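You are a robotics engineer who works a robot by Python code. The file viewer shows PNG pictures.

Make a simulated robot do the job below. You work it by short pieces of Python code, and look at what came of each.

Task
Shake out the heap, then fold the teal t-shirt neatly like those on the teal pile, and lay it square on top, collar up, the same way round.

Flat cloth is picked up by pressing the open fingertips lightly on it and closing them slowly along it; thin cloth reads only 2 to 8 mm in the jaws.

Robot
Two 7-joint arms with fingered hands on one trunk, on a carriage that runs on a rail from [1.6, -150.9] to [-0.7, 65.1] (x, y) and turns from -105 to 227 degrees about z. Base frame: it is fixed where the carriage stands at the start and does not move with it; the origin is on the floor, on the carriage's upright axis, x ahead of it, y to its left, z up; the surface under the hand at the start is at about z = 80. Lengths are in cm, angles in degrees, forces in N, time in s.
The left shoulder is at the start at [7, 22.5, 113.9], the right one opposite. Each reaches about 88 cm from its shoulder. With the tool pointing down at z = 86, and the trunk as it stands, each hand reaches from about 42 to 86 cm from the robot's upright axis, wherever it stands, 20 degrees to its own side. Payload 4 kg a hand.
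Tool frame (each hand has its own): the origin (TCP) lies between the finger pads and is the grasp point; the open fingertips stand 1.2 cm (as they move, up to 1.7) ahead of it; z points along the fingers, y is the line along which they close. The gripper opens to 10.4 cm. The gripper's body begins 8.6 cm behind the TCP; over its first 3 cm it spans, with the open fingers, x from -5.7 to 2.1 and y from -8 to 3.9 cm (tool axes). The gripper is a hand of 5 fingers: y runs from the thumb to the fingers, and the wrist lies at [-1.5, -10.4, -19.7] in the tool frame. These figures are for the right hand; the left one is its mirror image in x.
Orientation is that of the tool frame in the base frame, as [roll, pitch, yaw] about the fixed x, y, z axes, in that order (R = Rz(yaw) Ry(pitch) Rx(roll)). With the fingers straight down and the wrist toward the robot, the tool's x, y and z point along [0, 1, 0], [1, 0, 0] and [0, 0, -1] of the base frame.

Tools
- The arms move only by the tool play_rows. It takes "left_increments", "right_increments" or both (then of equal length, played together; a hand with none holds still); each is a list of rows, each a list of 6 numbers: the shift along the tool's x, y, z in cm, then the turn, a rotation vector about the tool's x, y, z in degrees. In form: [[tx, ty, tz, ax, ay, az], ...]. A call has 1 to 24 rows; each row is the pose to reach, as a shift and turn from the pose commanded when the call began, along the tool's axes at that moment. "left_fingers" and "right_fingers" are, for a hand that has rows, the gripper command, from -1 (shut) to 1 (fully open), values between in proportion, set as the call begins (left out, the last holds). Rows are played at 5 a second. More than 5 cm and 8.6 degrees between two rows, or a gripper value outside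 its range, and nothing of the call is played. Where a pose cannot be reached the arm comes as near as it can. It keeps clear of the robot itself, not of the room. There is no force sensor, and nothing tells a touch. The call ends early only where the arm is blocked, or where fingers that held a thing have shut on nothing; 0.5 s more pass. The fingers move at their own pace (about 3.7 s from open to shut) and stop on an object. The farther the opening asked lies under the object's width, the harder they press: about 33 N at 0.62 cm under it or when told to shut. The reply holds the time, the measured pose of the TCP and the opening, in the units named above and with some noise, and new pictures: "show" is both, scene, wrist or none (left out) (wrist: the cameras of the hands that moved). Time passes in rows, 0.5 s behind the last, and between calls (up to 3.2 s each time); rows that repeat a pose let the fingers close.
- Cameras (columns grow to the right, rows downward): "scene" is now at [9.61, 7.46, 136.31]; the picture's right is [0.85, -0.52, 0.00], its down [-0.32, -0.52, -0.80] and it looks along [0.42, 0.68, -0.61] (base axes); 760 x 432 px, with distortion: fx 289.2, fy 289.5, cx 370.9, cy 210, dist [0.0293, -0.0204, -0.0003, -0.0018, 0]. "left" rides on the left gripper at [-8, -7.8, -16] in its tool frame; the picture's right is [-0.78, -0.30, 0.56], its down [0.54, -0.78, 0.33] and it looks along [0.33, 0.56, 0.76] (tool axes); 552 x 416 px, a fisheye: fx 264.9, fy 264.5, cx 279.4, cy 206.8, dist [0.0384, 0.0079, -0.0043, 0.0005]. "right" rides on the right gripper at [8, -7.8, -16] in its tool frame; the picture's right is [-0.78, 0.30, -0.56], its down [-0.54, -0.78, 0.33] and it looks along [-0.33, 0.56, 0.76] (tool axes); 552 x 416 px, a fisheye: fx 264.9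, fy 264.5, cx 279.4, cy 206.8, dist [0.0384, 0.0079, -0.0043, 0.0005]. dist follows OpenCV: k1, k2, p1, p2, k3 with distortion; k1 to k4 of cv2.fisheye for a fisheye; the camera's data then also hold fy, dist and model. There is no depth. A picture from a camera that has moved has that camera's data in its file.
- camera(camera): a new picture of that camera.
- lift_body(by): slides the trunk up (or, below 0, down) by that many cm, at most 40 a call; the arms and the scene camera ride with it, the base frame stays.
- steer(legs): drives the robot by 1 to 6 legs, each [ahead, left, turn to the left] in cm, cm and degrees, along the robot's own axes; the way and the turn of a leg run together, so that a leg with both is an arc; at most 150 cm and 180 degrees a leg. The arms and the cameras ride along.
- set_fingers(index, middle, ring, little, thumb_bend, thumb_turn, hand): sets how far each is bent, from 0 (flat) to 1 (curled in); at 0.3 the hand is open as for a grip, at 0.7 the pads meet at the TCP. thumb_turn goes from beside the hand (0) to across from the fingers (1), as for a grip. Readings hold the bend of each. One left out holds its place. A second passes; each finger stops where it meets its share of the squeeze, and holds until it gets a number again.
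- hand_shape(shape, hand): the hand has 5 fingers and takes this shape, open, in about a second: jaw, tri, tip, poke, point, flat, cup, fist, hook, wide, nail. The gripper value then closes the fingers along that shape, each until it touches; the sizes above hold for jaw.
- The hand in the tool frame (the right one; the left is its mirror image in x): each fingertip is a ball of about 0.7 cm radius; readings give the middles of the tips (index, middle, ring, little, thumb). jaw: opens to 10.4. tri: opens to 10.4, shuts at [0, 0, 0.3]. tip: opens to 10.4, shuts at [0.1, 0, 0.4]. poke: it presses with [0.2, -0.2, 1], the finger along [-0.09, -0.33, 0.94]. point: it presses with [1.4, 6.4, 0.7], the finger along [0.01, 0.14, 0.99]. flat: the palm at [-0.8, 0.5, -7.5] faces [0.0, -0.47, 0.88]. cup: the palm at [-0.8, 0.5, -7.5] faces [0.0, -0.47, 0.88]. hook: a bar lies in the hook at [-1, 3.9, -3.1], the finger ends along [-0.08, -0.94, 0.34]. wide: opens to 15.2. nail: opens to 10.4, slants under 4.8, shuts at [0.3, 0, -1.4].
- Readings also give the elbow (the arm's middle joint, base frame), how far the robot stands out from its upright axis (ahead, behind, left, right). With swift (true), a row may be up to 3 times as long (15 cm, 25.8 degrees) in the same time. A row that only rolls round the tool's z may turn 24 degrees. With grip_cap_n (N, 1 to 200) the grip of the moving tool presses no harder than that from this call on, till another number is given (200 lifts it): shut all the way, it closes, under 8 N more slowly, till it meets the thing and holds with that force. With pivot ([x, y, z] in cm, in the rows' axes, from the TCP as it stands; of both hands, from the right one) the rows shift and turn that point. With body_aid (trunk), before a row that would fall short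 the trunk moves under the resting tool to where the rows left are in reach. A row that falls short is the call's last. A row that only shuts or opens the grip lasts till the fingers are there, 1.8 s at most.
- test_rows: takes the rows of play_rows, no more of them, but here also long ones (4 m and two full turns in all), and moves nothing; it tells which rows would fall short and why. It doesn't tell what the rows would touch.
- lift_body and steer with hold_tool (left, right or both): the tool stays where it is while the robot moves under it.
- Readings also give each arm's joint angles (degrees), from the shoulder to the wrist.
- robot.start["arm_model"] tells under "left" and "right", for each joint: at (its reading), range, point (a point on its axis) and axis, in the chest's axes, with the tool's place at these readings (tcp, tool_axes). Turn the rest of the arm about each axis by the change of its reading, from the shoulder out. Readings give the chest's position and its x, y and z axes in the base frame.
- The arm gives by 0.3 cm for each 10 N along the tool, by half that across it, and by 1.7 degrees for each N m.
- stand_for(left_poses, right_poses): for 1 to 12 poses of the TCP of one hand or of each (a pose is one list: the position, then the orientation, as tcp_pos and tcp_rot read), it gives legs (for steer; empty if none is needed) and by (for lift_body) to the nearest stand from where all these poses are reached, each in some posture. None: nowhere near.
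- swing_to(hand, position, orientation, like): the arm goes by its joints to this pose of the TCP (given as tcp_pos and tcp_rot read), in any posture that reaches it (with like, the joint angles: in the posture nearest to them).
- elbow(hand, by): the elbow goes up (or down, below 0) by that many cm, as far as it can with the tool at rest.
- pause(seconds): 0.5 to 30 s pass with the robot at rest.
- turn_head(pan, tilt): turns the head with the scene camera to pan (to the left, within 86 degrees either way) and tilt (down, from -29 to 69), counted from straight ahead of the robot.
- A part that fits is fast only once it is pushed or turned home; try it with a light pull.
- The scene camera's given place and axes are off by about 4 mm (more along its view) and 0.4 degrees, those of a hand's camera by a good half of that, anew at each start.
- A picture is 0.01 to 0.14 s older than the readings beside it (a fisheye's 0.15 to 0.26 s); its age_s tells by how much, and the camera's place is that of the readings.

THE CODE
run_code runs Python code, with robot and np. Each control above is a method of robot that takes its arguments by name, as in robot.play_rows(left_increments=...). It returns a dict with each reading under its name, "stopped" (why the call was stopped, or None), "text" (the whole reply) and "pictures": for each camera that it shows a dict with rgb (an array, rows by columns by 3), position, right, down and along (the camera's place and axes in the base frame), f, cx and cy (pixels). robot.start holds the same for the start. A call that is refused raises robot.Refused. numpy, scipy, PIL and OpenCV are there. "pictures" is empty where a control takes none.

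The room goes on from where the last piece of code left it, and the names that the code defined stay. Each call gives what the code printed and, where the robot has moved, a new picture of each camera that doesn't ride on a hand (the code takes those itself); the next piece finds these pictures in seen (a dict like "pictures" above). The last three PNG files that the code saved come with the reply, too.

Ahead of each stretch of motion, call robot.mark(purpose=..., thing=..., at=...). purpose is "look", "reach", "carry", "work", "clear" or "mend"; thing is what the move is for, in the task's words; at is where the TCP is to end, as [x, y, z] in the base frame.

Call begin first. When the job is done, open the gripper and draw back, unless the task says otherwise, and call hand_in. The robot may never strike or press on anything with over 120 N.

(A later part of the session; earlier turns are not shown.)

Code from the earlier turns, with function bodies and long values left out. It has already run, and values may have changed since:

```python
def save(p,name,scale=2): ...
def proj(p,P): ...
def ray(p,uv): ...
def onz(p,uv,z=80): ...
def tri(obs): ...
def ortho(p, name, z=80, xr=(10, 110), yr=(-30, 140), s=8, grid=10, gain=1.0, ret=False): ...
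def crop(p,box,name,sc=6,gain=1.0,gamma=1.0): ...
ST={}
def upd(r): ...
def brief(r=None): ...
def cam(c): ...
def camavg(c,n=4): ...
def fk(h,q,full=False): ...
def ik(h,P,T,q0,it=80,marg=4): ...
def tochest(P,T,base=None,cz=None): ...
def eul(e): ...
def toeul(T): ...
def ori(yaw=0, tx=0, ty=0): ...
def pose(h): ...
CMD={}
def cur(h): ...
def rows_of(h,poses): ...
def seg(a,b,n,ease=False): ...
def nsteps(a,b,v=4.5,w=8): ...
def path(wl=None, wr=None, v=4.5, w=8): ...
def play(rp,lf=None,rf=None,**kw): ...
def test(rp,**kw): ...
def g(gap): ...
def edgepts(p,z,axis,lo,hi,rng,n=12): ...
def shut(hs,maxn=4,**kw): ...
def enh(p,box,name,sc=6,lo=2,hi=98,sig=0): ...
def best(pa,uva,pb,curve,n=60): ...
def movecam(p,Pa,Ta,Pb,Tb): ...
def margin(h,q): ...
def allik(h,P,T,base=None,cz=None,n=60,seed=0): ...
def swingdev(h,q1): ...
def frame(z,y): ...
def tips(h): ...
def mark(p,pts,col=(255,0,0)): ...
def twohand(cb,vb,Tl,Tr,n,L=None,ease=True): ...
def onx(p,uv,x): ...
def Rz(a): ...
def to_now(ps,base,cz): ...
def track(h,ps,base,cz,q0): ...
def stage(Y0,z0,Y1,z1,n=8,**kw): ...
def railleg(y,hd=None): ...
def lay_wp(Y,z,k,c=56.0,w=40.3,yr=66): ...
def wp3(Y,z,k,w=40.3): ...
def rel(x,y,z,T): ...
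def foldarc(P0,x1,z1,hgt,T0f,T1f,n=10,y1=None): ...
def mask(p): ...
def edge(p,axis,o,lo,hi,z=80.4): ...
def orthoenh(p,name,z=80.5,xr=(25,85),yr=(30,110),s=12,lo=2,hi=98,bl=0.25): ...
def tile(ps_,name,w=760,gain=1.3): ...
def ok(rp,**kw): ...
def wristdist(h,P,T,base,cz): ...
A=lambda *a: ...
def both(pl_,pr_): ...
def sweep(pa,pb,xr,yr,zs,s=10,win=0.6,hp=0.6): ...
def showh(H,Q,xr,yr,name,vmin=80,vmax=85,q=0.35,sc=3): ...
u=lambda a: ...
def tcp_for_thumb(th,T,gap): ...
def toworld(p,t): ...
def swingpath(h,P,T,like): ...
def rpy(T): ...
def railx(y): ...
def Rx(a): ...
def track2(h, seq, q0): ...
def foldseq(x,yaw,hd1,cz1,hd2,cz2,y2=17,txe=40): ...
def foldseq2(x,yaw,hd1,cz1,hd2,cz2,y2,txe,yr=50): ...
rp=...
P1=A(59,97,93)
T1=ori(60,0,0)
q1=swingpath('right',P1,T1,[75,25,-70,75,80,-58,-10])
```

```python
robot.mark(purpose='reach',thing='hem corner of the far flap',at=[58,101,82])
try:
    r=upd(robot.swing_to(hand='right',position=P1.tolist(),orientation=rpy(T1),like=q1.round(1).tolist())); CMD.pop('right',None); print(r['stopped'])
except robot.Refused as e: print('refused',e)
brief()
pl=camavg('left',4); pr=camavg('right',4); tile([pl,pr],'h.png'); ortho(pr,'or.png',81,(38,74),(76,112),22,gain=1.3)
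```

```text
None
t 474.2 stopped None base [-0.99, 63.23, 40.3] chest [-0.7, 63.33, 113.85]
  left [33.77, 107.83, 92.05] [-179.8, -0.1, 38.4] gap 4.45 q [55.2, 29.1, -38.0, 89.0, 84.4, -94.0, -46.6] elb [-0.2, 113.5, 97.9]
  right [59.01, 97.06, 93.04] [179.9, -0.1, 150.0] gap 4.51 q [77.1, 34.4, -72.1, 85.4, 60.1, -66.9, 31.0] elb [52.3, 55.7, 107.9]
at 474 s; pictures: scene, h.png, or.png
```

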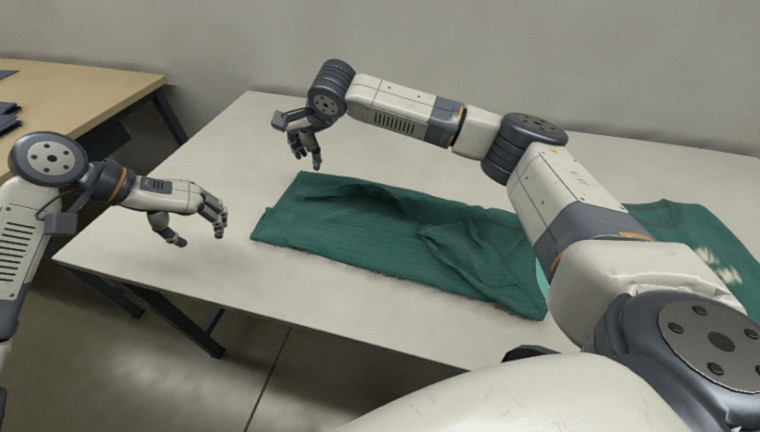

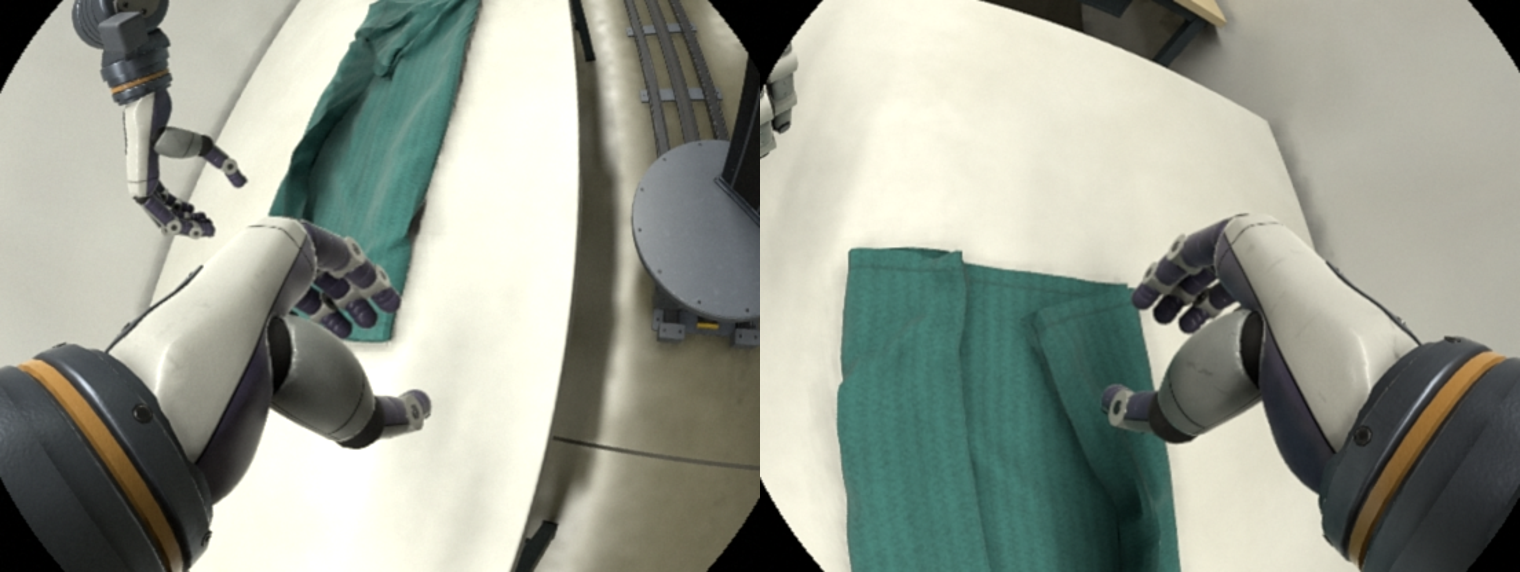

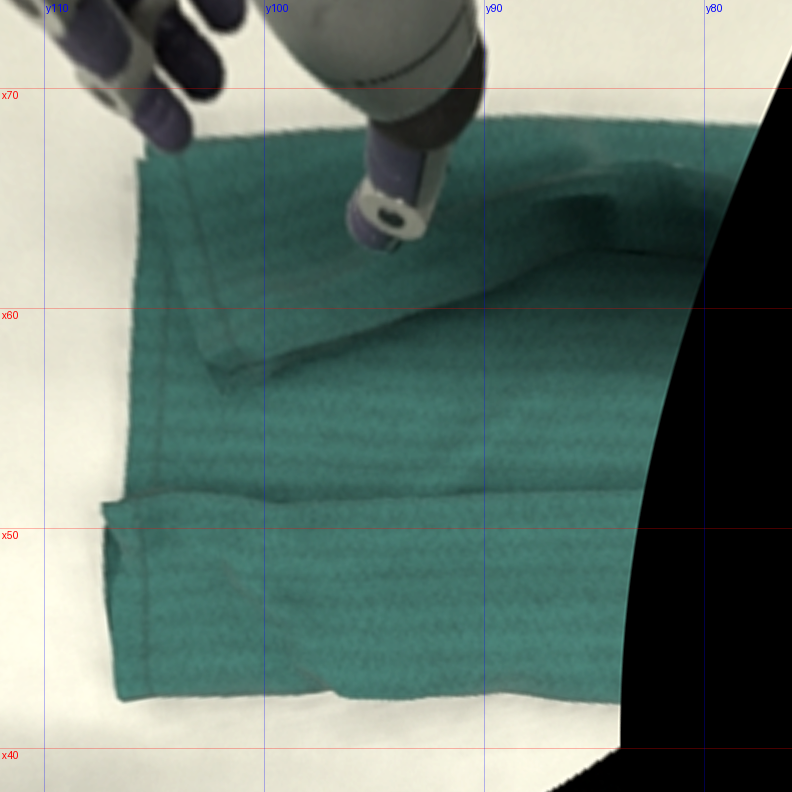

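```python
ps=camavg('scene',6); pr=camavg('right',6)
crop(pr,(170,190,300,330),'c1.png',7,1.6); crop(ps,(270,160,390,220),'c2.png',11,2.0)
xr=(52,70); yr=(84,108)
H,Q=sweep(ps,pr,xr,yr,np.arange(79.5,85,0.1),win=0.9,hp=1.0); showh(H,Q,xr,yr,'hh.png')
```

```text
at 474 s; pictures: c1.png, c2.png, hh.png
```

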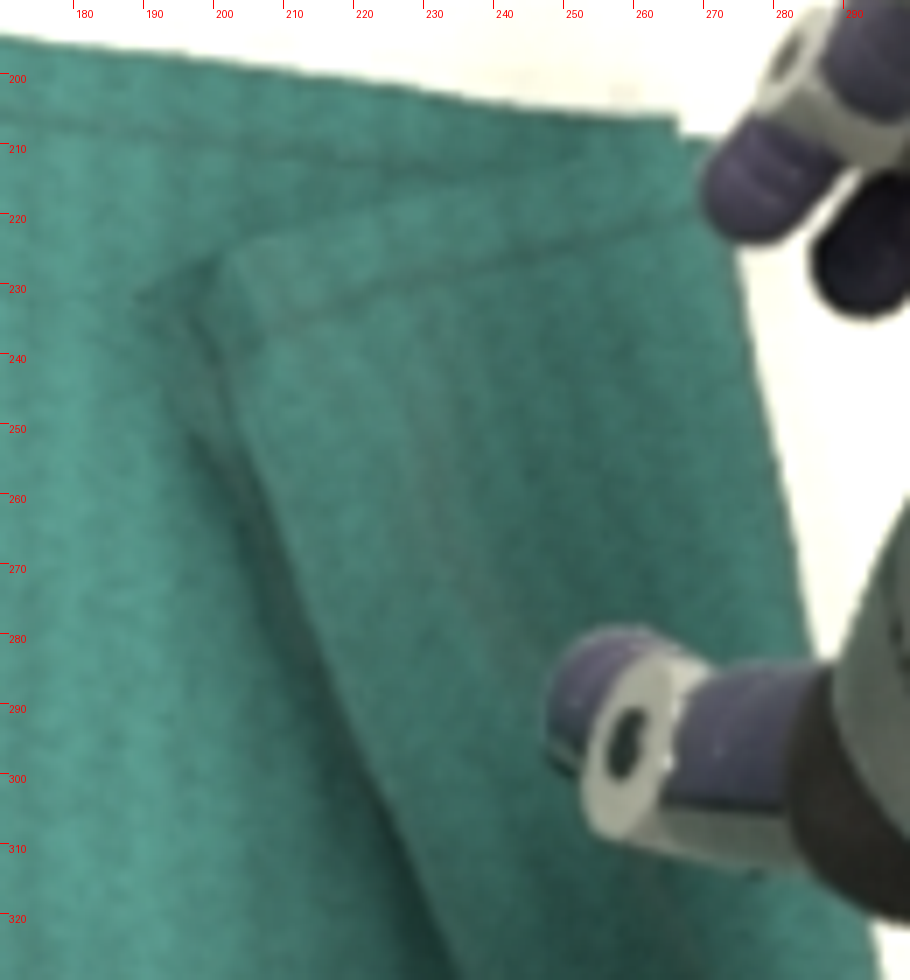

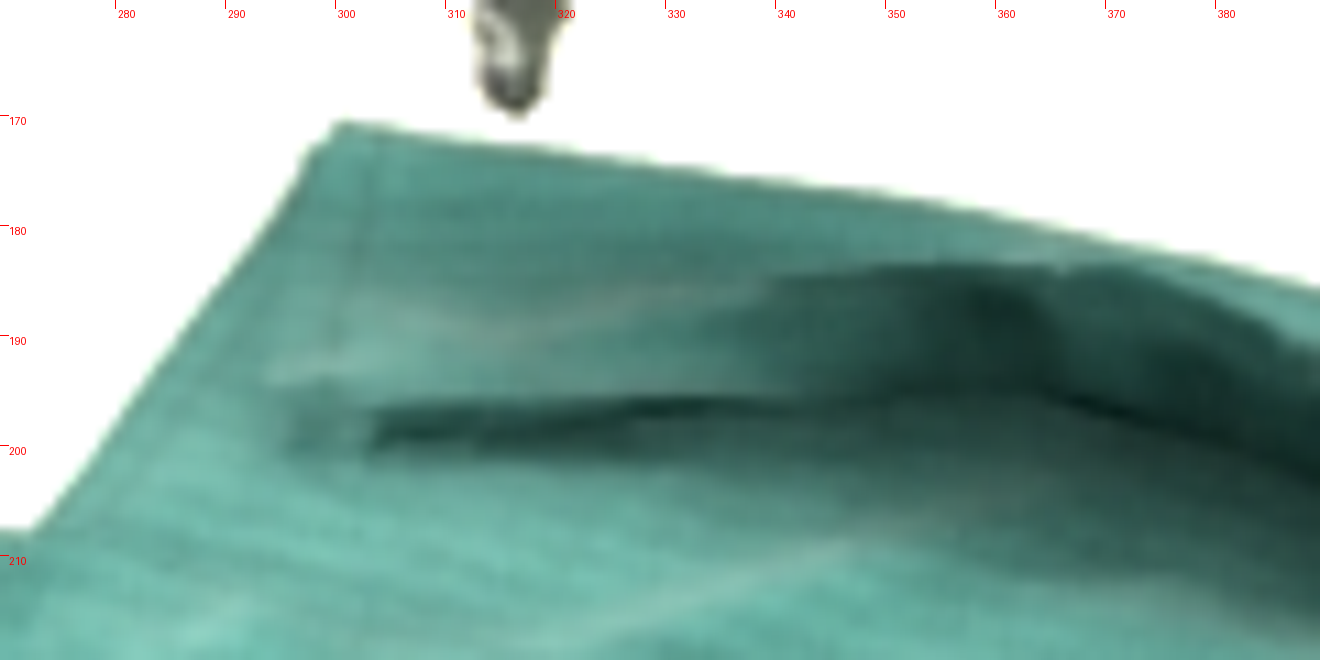

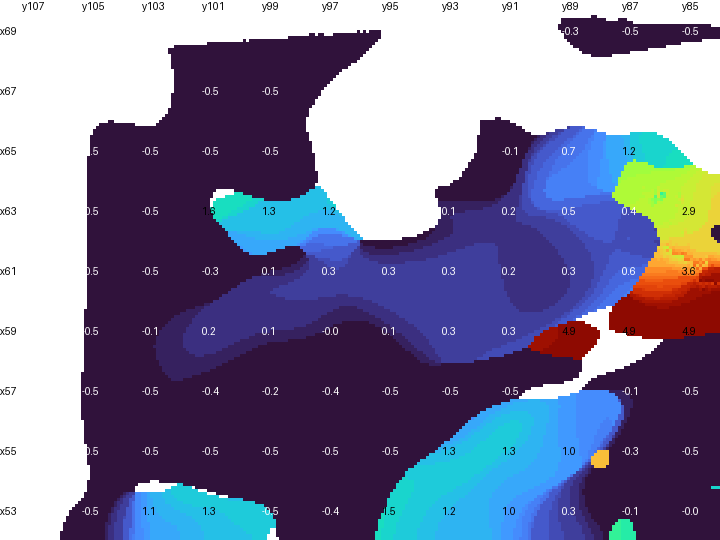

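```python
TR=ori(22,6,0); TLh=ori(-65,3,0)
rp=path(wl=[(A(41,105,88),TLh),(A(44.5,103.8,86),TLh)],wr=[(A(57.8,100.3,85),TR),(A(57.8,100.4,81.8),TR)],v=[3,1.6],w=7); print(ok(rp),len(rp['left']))
if ok(rp)[0]:
    play(rp,rf=g(3.9)); print(tips('right').round(2))
    pr=camavg('right',2); crop(pr,(180,170,360,350),'c1.png',4,1.6)
    P,T=cur('right')
    play({'right':seg((P,T),(P+A(1.0,0.4,0),T),3)},rf=-1)
    if ST['right_finger_gap']>0.05: shut(['right'],maxn=1)
    brief(); print(ST['right_fingertips'])
    pl=camavg('left',3); pr=camavg('right',3); crop(pr,(180,170,360,350),'c2.png',4,1.6); tile([pl,pr],'h.png')
```

```text
(True, 'every row is in reach') 9
[[ 60.09 101.93  81.57]
 [ 60.72 100.3   81.66]
 [ 61.37  98.83  82.01]
 [ 62.04  97.42  83.26]
 [ 55.43  99.24  81.19]]
right gap 0.0 [0.68, 0.7, 0.72, 0.72, 0.7, 1.0] [[0.69, 0.42, 0.59], [-1.23, 0.64, 0.45], [-2.72, 0.07, -0.01], [-4.29, 0.22, -1.12], [0.0, -0.86, 0.41]]
t 479.2 stopped None base [-0.99, 63.23, 40.3] chest [-0.71, 63.33, 113.85]
  left [44.54, 103.72, 86.0] [176.9, -0.1, 25.1] gap 4.45 q [61.4, 10.2, -44.5, 58.4, 82.4, -90.7, -69.5] elb [10.2, 108.1, 99.0]
  right [58.78, 100.71, 81.74] [174.2, 0.2, 112.2] gap 0.0 q [67.0, 20.1, -77.2, 76.7, 26.5, -77.7, 77.3] elb [48.6, 62.7, 101.5]
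[[0.69, 0.42, 0.59], [-1.23, 0.64, 0.45], [-2.72, 0.07, -0.01], [-4.29, 0.22, -1.12], [0.0, -0.86, 0.41]]
at 480 s; pictures: scene, c1.png, c2.png, h.png
```

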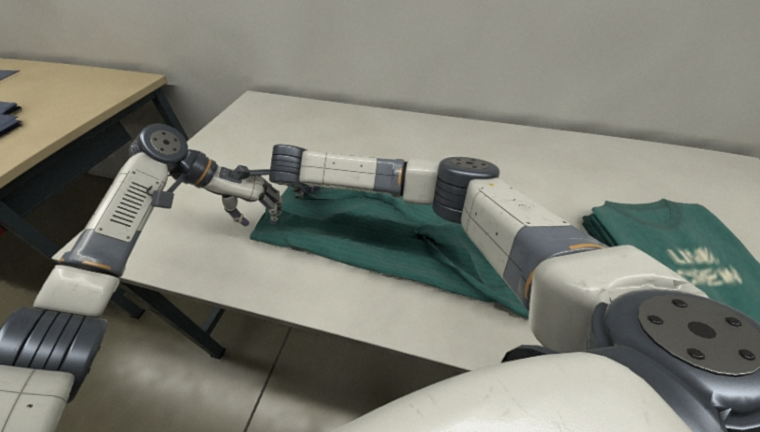

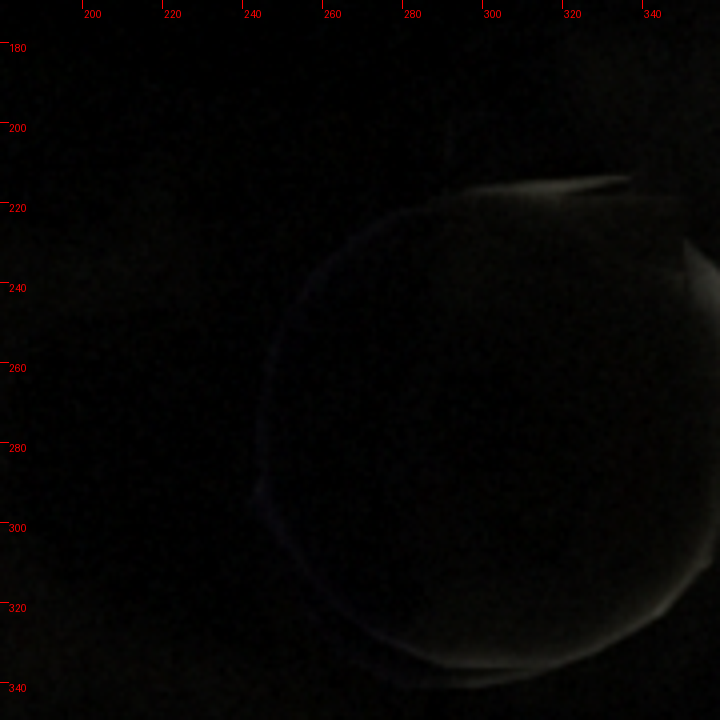

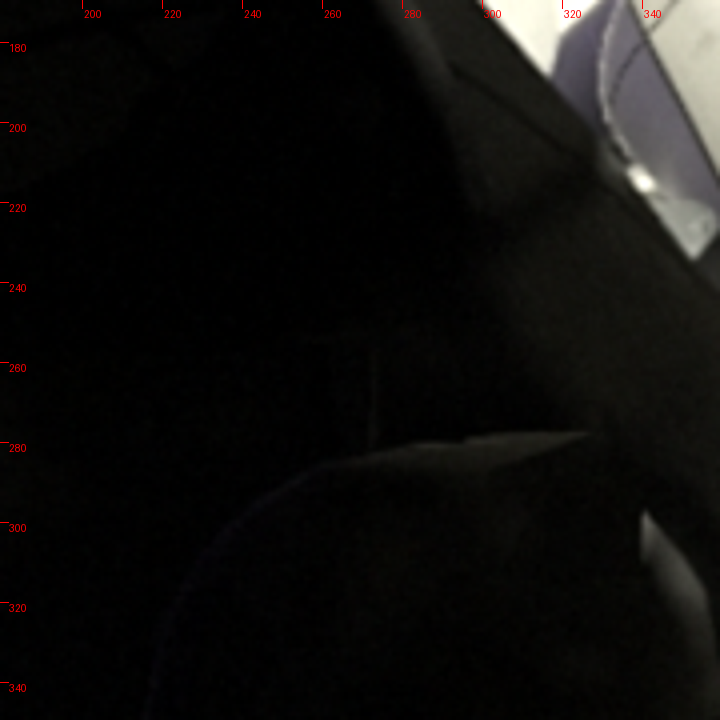

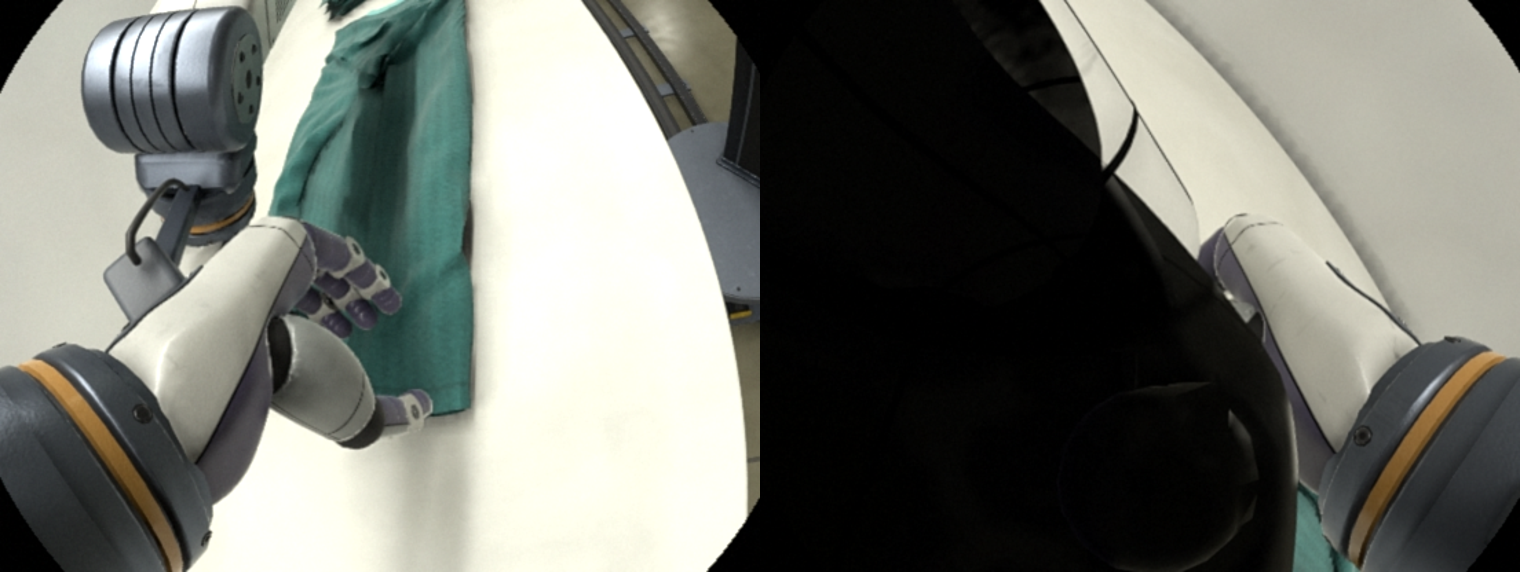

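```python
robot.mark(purpose='work',thing='hem corner of the far flap',at=[60.2,104.2,82.2])
Pr,Tr=cur('right')
rp=path(wl=[(A(40.5,103.8,86),TLh),(A(38.5,104,86),TLh),(A(38.5,104,86),TLh)],wr=[(Pr+A(0,0,0.8),Tr),(A(59.5,102.5,83),ori(28,6,0)),(A(60.0,104.0,82.6),ori(34,4,0))],v=[2.2,1.2,1.2],w=6); print(ok(rp),len(rp['left']))
play(rp); brief(); print(ST['right_fingertips'])
pl=camavg('left',3); pr=camavg('right',3); ps=camavg('scene',3); tile([pl,pr],'h.png'); ortho(pr,'or.png',81,(38,74),(76,112),22,gain=1.3); crop(ps,(220,140,480,290),'c2.png',5,1.8)
```

```text
(True, 'every row is in reach') 6
t 481.8 stopped None base [-0.99, 63.22, 40.3] chest [-0.7, 63.32, 113.77]
  left [38.56, 103.84, 86.08] [176.9, -0.1, 25.1] gap 4.45 q [54.6, 19.2, -42.3, 75.7, 84.2, -92.6, -63.4] elb [4.6, 110.3, 96.1]
  right [59.99, 103.9, 82.61] [176.1, -0.1, 124.0] gap 0.0 q [69.9, 18.1, -76.9, 68.6, 34.3, -66.8, 62.6] elb [48.5, 64.1, 102.9]
[[0.69, 0.51, 0.51], [-0.53, 0.46, 0.43], [-2.66, -0.09, -0.01], [-4.29, 0.22, -1.12], [0.23, -0.74, 0.44]]
at 482 s; pictures: scene, h.png, or.png, c2.png
```

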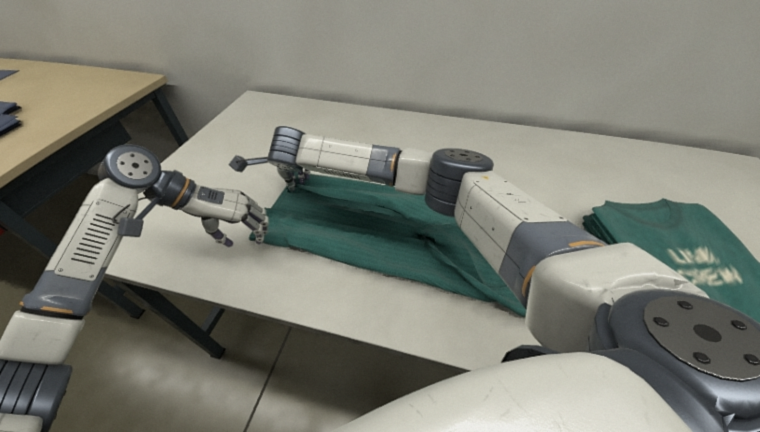

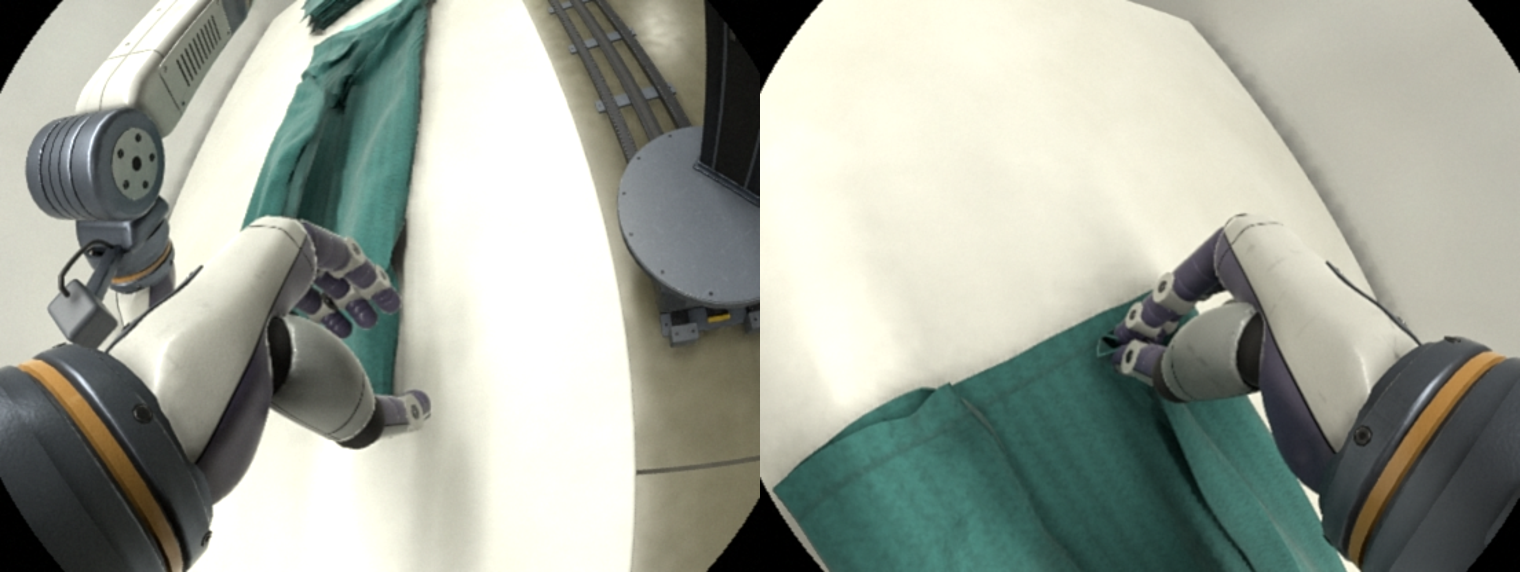

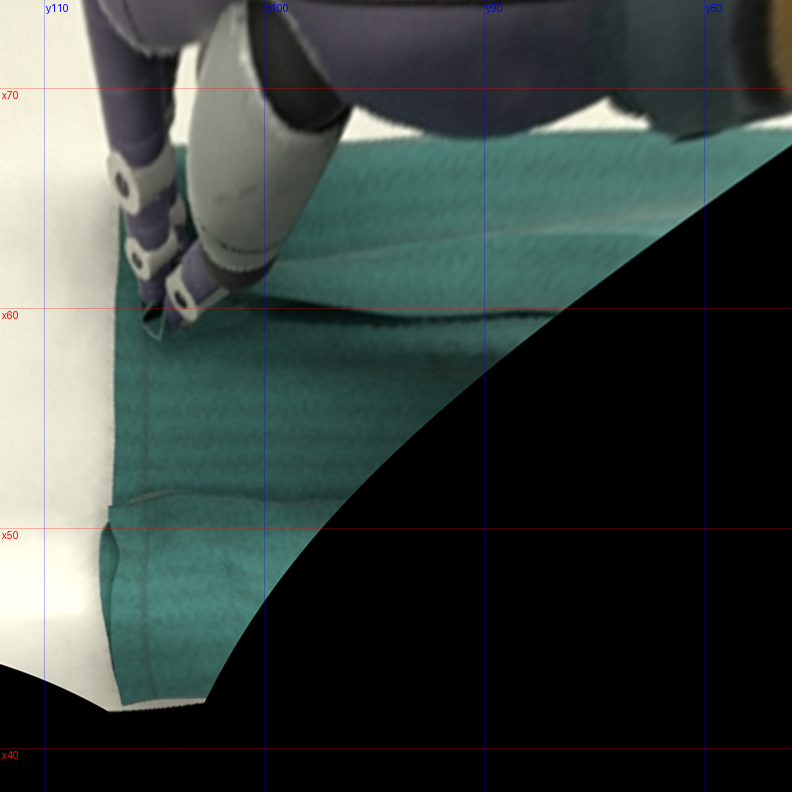

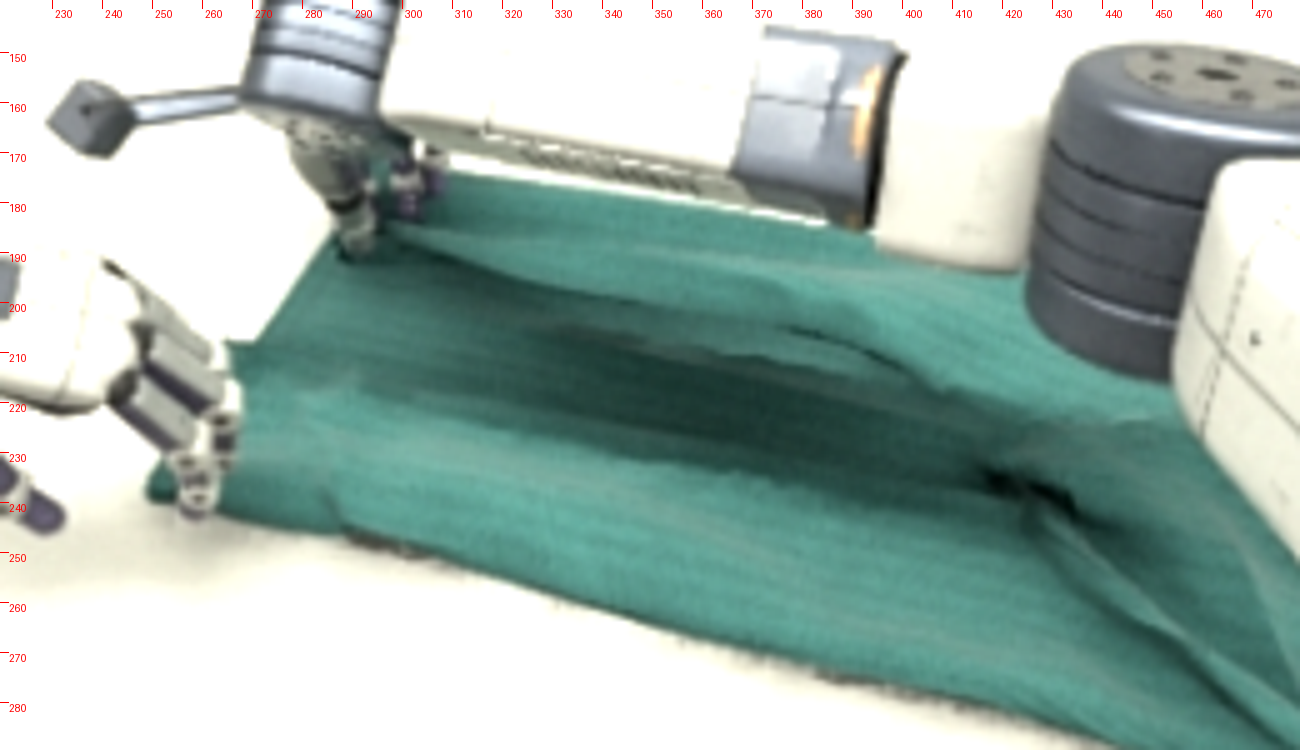

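```python
robot.mark(purpose='reach',thing='hem corners of the teal t-shirt',at=[63.3,103.3,81.3])
a=cur('right'); b=(A(59.3,103.7,82.4),a[1]); c=(A(58.6,103.4,83.0),a[1]); d=(A(59.5,103,86),ori(44,2,0))
rp={'right':[a]+seg(a,b,2)+seg(b,c,1)+seg(c,d,2)}; print(ok(rp))
play(rp,rf=g(4.4))
pr=camavg('right',3); crop(pr,(130,150,380,400),'c1.png',4,1.5); brief()
```

```text
(True, 'every row is in reach')
t 484.3 stopped None base [-0.99, 63.23, 40.3] chest [-0.7, 63.34, 113.88]
  left [38.57, 103.85, 86.05] [176.9, -0.1, 25.2] gap 4.45 q [54.5, 19.2, -42.3, 75.6, 84.2, -92.6, -63.5] elb [4.6, 110.3, 96.2]
  right [59.47, 102.94, 85.97] [178.0, 0.1, 134.1] gap 4.37 q [72.7, 22.3, -76.0, 73.1, 43.3, -65.3, 50.6] elb [49.9, 62.2, 104.8]
at 484 s; pictures: scene, c1.png
```

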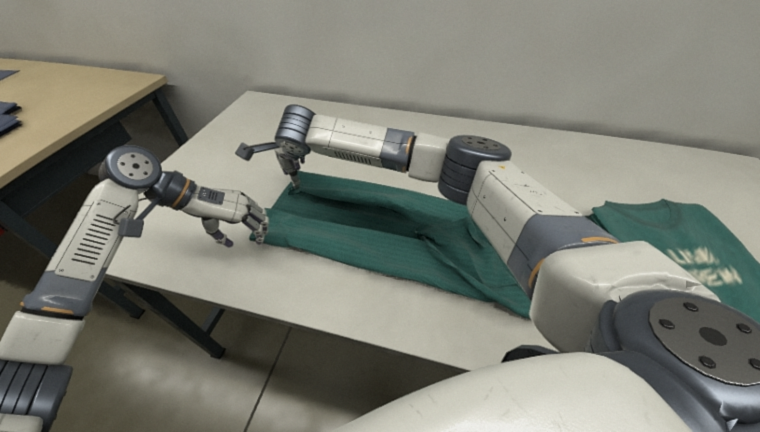

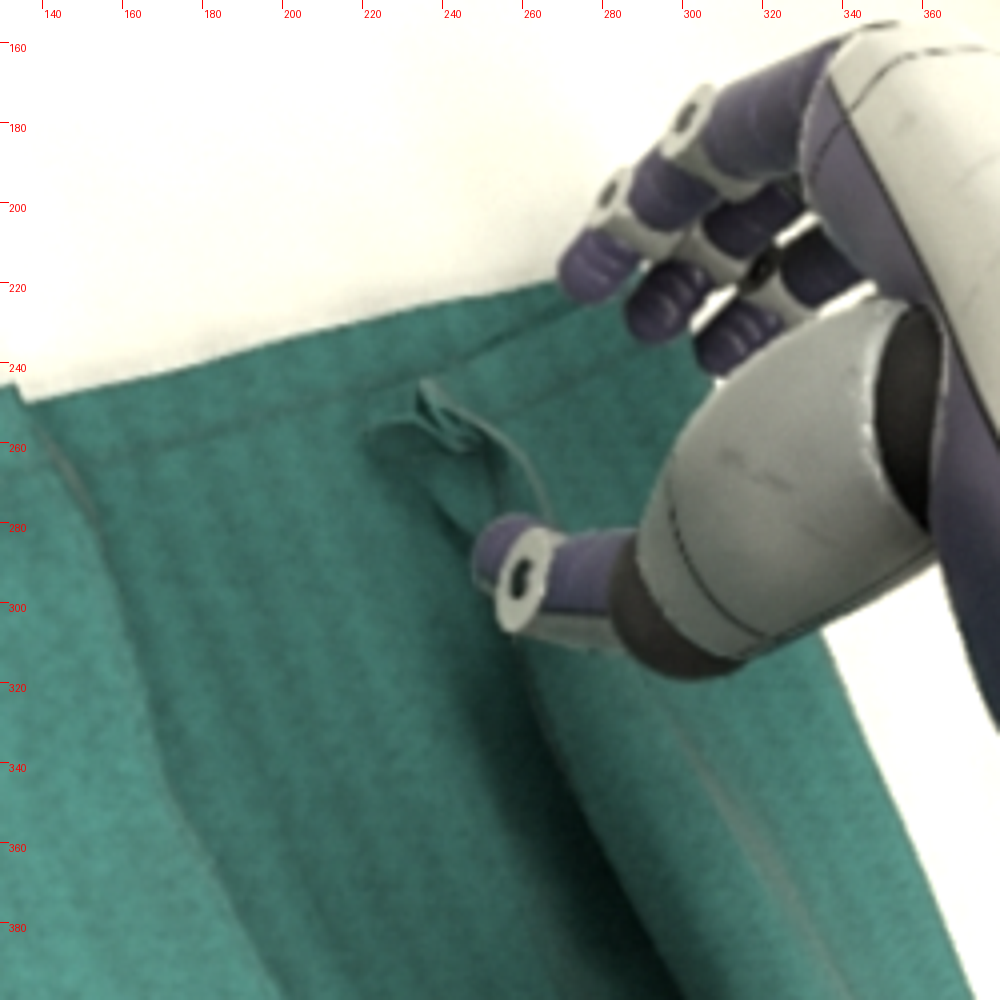

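```python
TRh=ori(84,1,0); TLh=ori(-72,1,0)
rp=path(wl=[(A(39.5,103.9,86),TLh),(A(44.3,103.5,84.2),TLh)],wr=[(A(63,103.2,85.3),ori(74,1,0)),(A(63.5,103.2,84.2),TRh)],v=3,w=7); print(ok(rp),len(rp['left']))
play(rp,lf=g(4.8),rf=g(4.8)); brief(); print(tips('left').round(1),tips('right').round(1))
pl=camavg('left',3); pr=camavg('right',3); tile([pl,pr],'h.png'); ortho(pr,'or.png',80.5,(38,74),(88,114),24,gain=1.3); ortho(pl,'ol.png',80.5,(38,74),(76,114),20,gain=1.3)
```

```text
(True, 'every row is in reach') 7
t 486.5 stopped None base [-0.99, 63.23, 40.3] chest [-0.71, 63.34, 113.88]
  left [44.37, 103.36, 84.26] [178.9, -0.2, 18.0] gap 4.71 q [62.3, 7.9, -46.5, 53.8, 81.9, -93.2, -77.3] elb [11.4, 107.3, 99.4]
  right [63.48, 103.2, 84.17] [179.1, 0.1, 174.1] gap 4.71 q [71.9, 18.9, -67.7, 48.0, 80.1, -54.4, -22.5] elb [49.1, 63.9, 104.4]
[[ 44.8 100.3  83.8]
 [ 46.4 100.8  84. ]
 [ 48.  101.2  84.3]
 [ 49.4 101.5  85.5]
 [ 43.3 106.4  83.9]] [[ 63.2 106.3  83.9]
 [ 64.9 106.2  83.8]
 [ 66.4 106.   84.2]
 [ 68.  106.1  85.5]
 [ 63.1 100.   83.8]]
at 486 s; pictures: scene, h.png, or.png, ol.png
```

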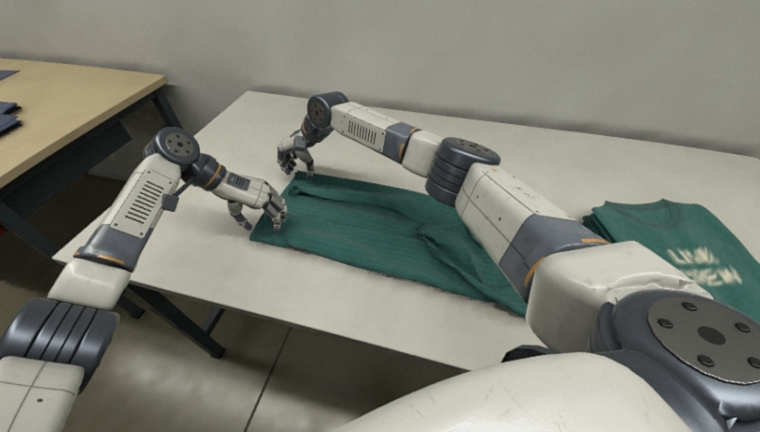

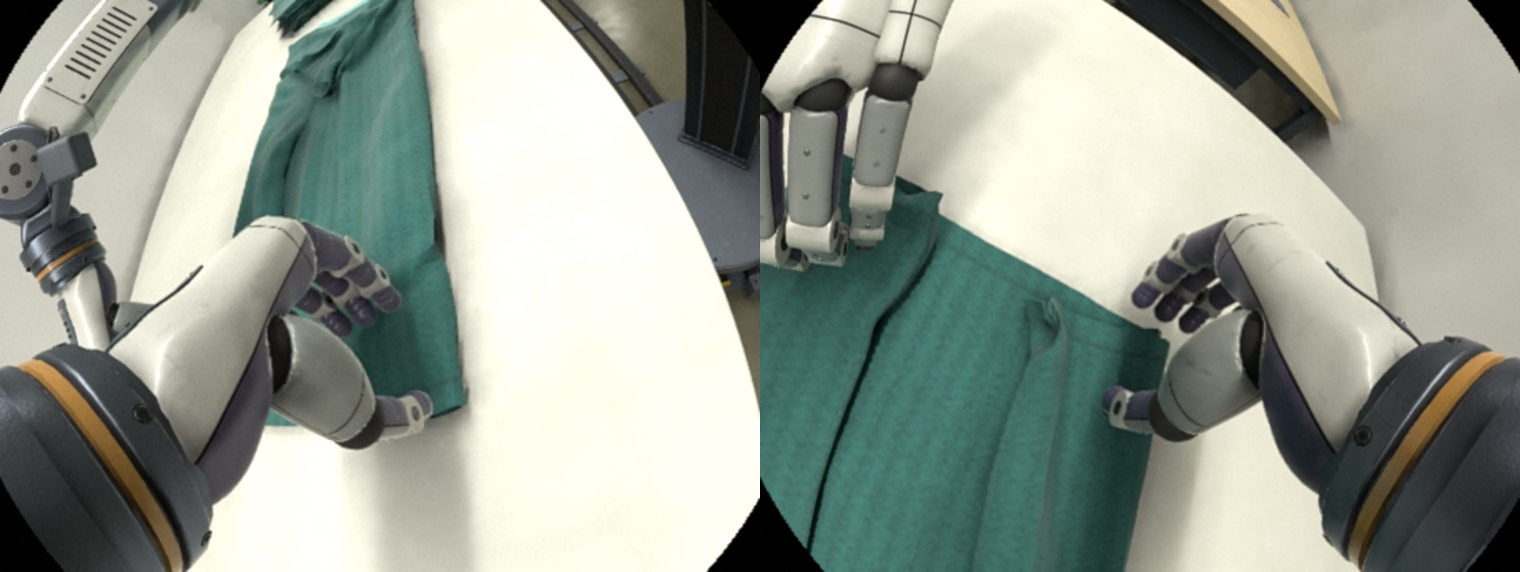

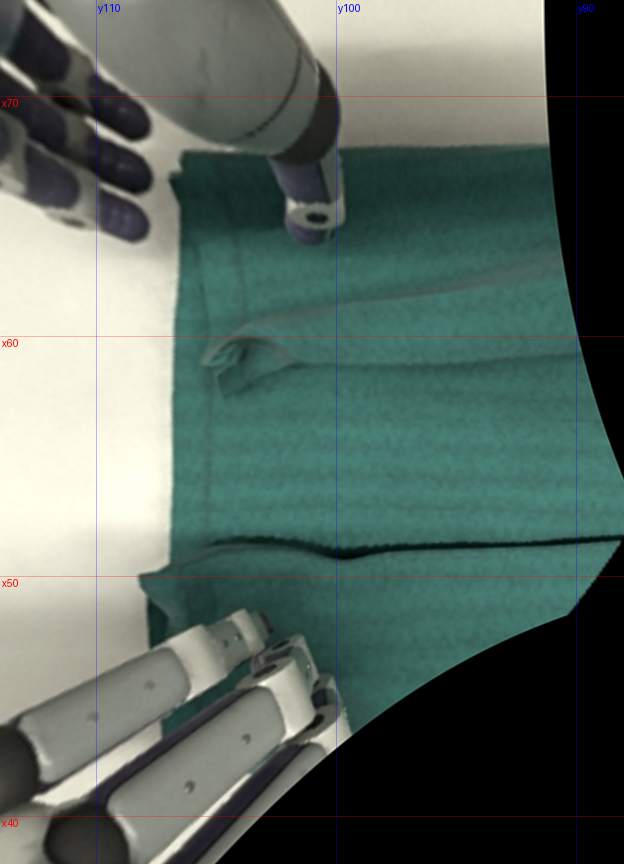

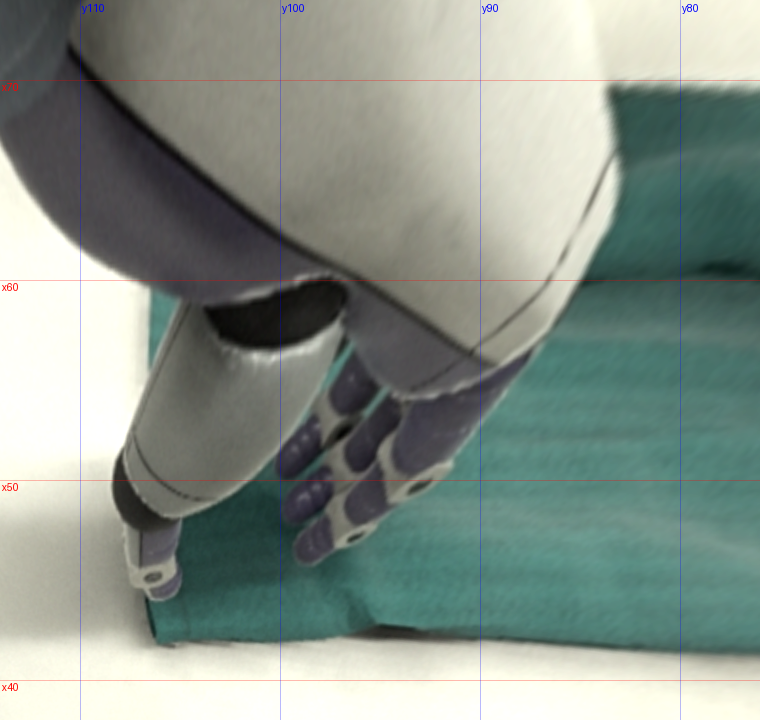

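```python
PL=A(45.5,102.8,81.25); PR=A(63.2,102.55,81.25)
rp=path(wl=[(PL+A(0,0,1.0),TLh),(PL,TLh)],wr=[(PR+A(0,0,1.0),TRh),(PR,TRh)],v=[1.6,1.0]); play(rp)
print(tips('left').round(2),tips('right').round(2))
rp={'left':seg((PL,TLh),(PL+1.7*A(*u(-72)[:2],0),TLh),8),'right':seg((PR,TRh),(PR-1.7*A(*u(84)[:2],0),TRh),8)}
play(rp,lf=-1,rf=-1)
if max(ST['left_finger_gap'],ST['right_finger_gap'])>0.05: shut(['left','right'],maxn=1)
brief(); print(ST['left_fingertips'],ST['right_fingertips'])
pl=camavg('left',3); pr=camavg('right',3); crop(pl,(190,150,400,360),'c1.png',4,1.5); crop(pr,(160,150,370,360),'c2.png',4,1.5)
```

```text
[[ 46.    99.57  81.22]
 [ 47.61 100.01  81.35]
 [ 49.25 100.49  81.69]
 [ 50.6  100.78  82.89]
 [ 44.56 105.64  81.27]] [[ 62.94 105.58  81.2 ]
 [ 64.62 105.41  81.14]
 [ 66.15 105.28  81.54]
 [ 67.7  105.33  82.83]
 [ 62.92  99.22  81.11]]
t 489.7 stopped None base [-0.99, 63.23, 40.3] chest [-0.83, 63.23, 113.84]
  left [46.14, 100.97, 81.71] [179.0, -0.5, 17.9] gap 0.05 q [61.4, 3.9, -47.6, 49.4, 79.9, -89.7, -79.0] elb [12.9, 105.4, 98.8]
  right [62.97, 100.84, 81.62] [178.9, 0.2, 174.1] gap 0.0 q [69.1, 23.5, -70.0, 54.3, 80.4, -51.4, -20.6] elb [49.8, 61.1, 103.1]
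[[-0.67, 0.35, 0.4], [1.08, 0.37, 0.44], [2.78, 0.03, 0.11], [4.3, 0.27, -1.2], [0.13, -1.8, 0.44]] [[0.57, 0.68, 0.42], [-1.28, 0.36, 0.47], [-2.78, 0.08, -0.05], [-4.26, 0.34, -1.22], [-0.05, -1.32, 0.59]]
at 490 s; pictures: scene, c1.png, c2.png
```

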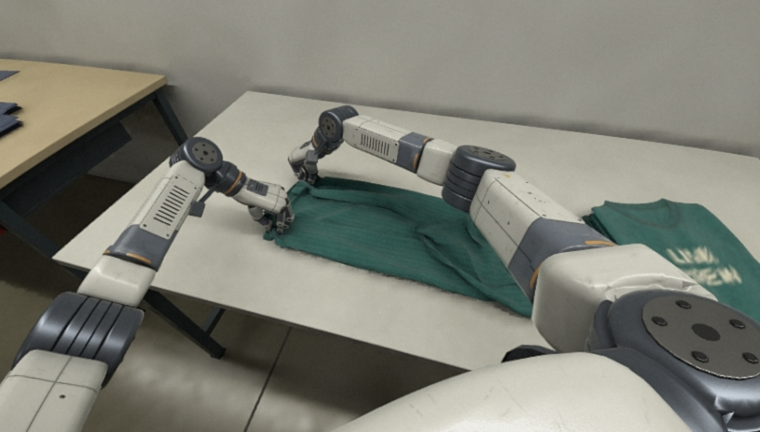

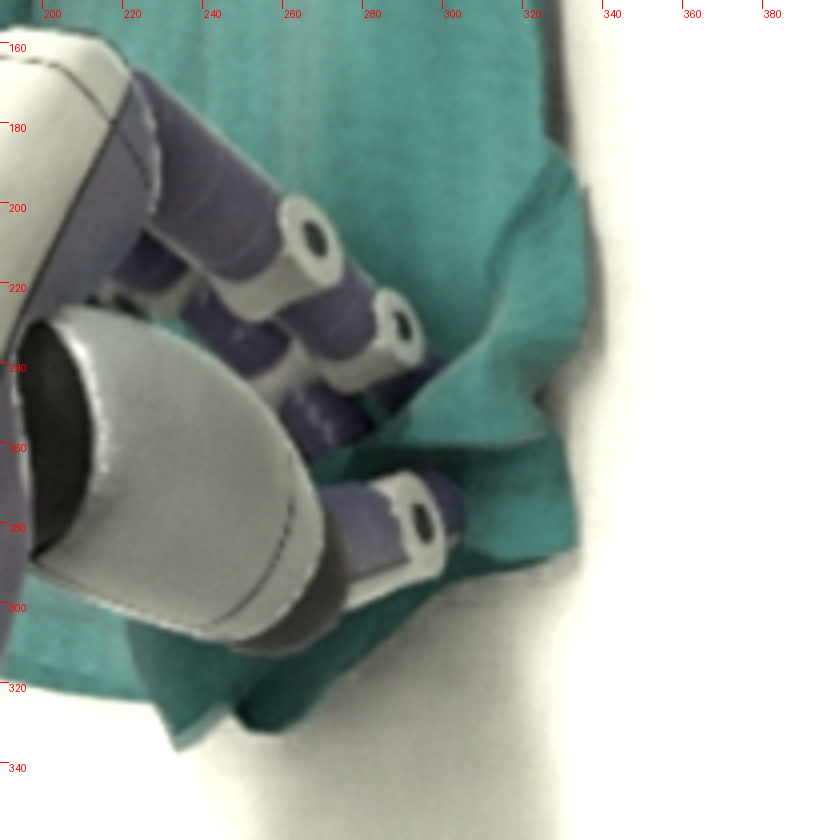

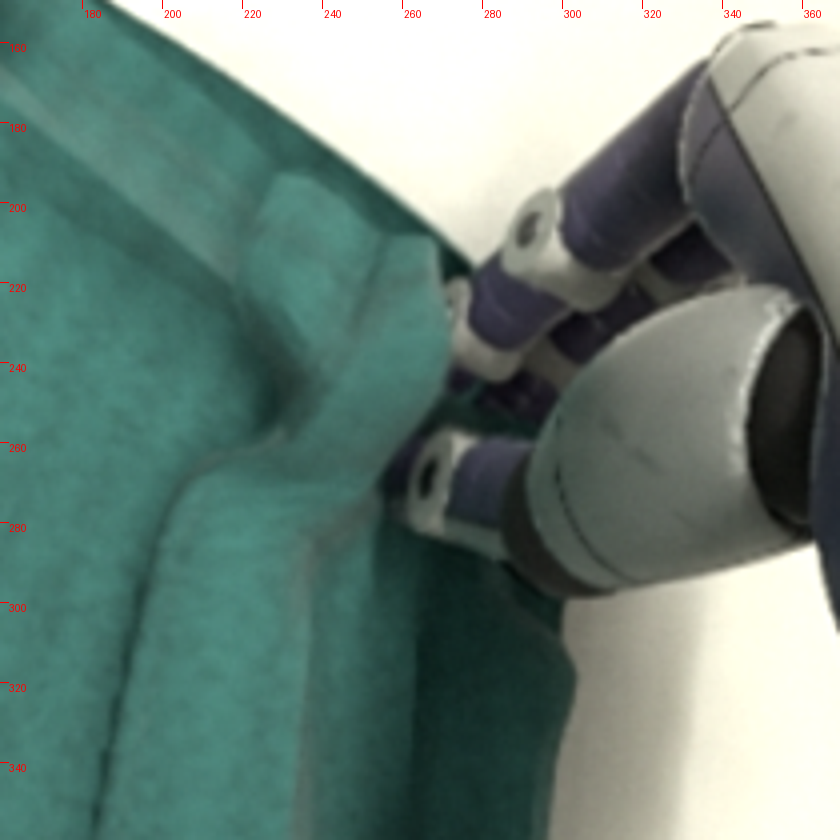

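```python
robot.mark(purpose='work',thing='teal t-shirt, hem up to the collar',at=[61.2,46,83.5])
def hem(y,z,a,dx=0,dy=0):
    return (A(46.0+dx,y+dy/2,z),Rx(a)@TLh),(A(63.1+dx,y-dy/2,z),Rx(a)@TRh)
W=[hem(100.7,83,0),hem(99.3,85.6,1),hem(96.5,88.8,3)]
rp=path(wl=[w[0] for w in W],wr=[w[1] for w in W],v=[1.4,2,2.3]); print(ok(rp))
play(rp); brief(); print(ST['left_fingertips'],ST['right_fingertips'])
pl=camavg('left',3); pr=camavg('right',3); ps=camavg('scene',3); tile([pl,pr],'h.png'); crop(ps,(200,110,480,300),'c2.png',5,1.6)
```

```text
(True, 'every row is in reach')
t 492.1 stopped None base [-0.99, 63.22, 40.3] chest [-0.7, 63.34, 113.82]
  left [46.1, 96.38, 88.9] [-178.1, -1.1, 18.1] gap 0.0 q [64.1, 4.1, -49.0, 63.7, 79.7, -93.1, -63.6] elb [13.3, 105.9, 100.1]
  right [63.09, 96.42, 88.72] [176.2, -0.3, 174.1] gap 0.0 q [70.7, 34.9, -66.4, 70.8, 80.8, -56.2, -14.5] elb [51.8, 54.8, 105.0]
[[-0.67, 0.35, 0.38], [1.15, 0.39, 0.54], [2.85, 0.03, -0.04], [4.32, 0.19, -1.27], [0.12, -1.21, 0.33]] [[0.69, 0.65, 0.48], [-1.33, 0.4, 0.42], [-2.72, 0.03, -0.01], [-4.27, 0.19, -1.19], [-0.12, -0.61, 0.36]]
at 492 s; pictures: scene, h.png, c2.png
```

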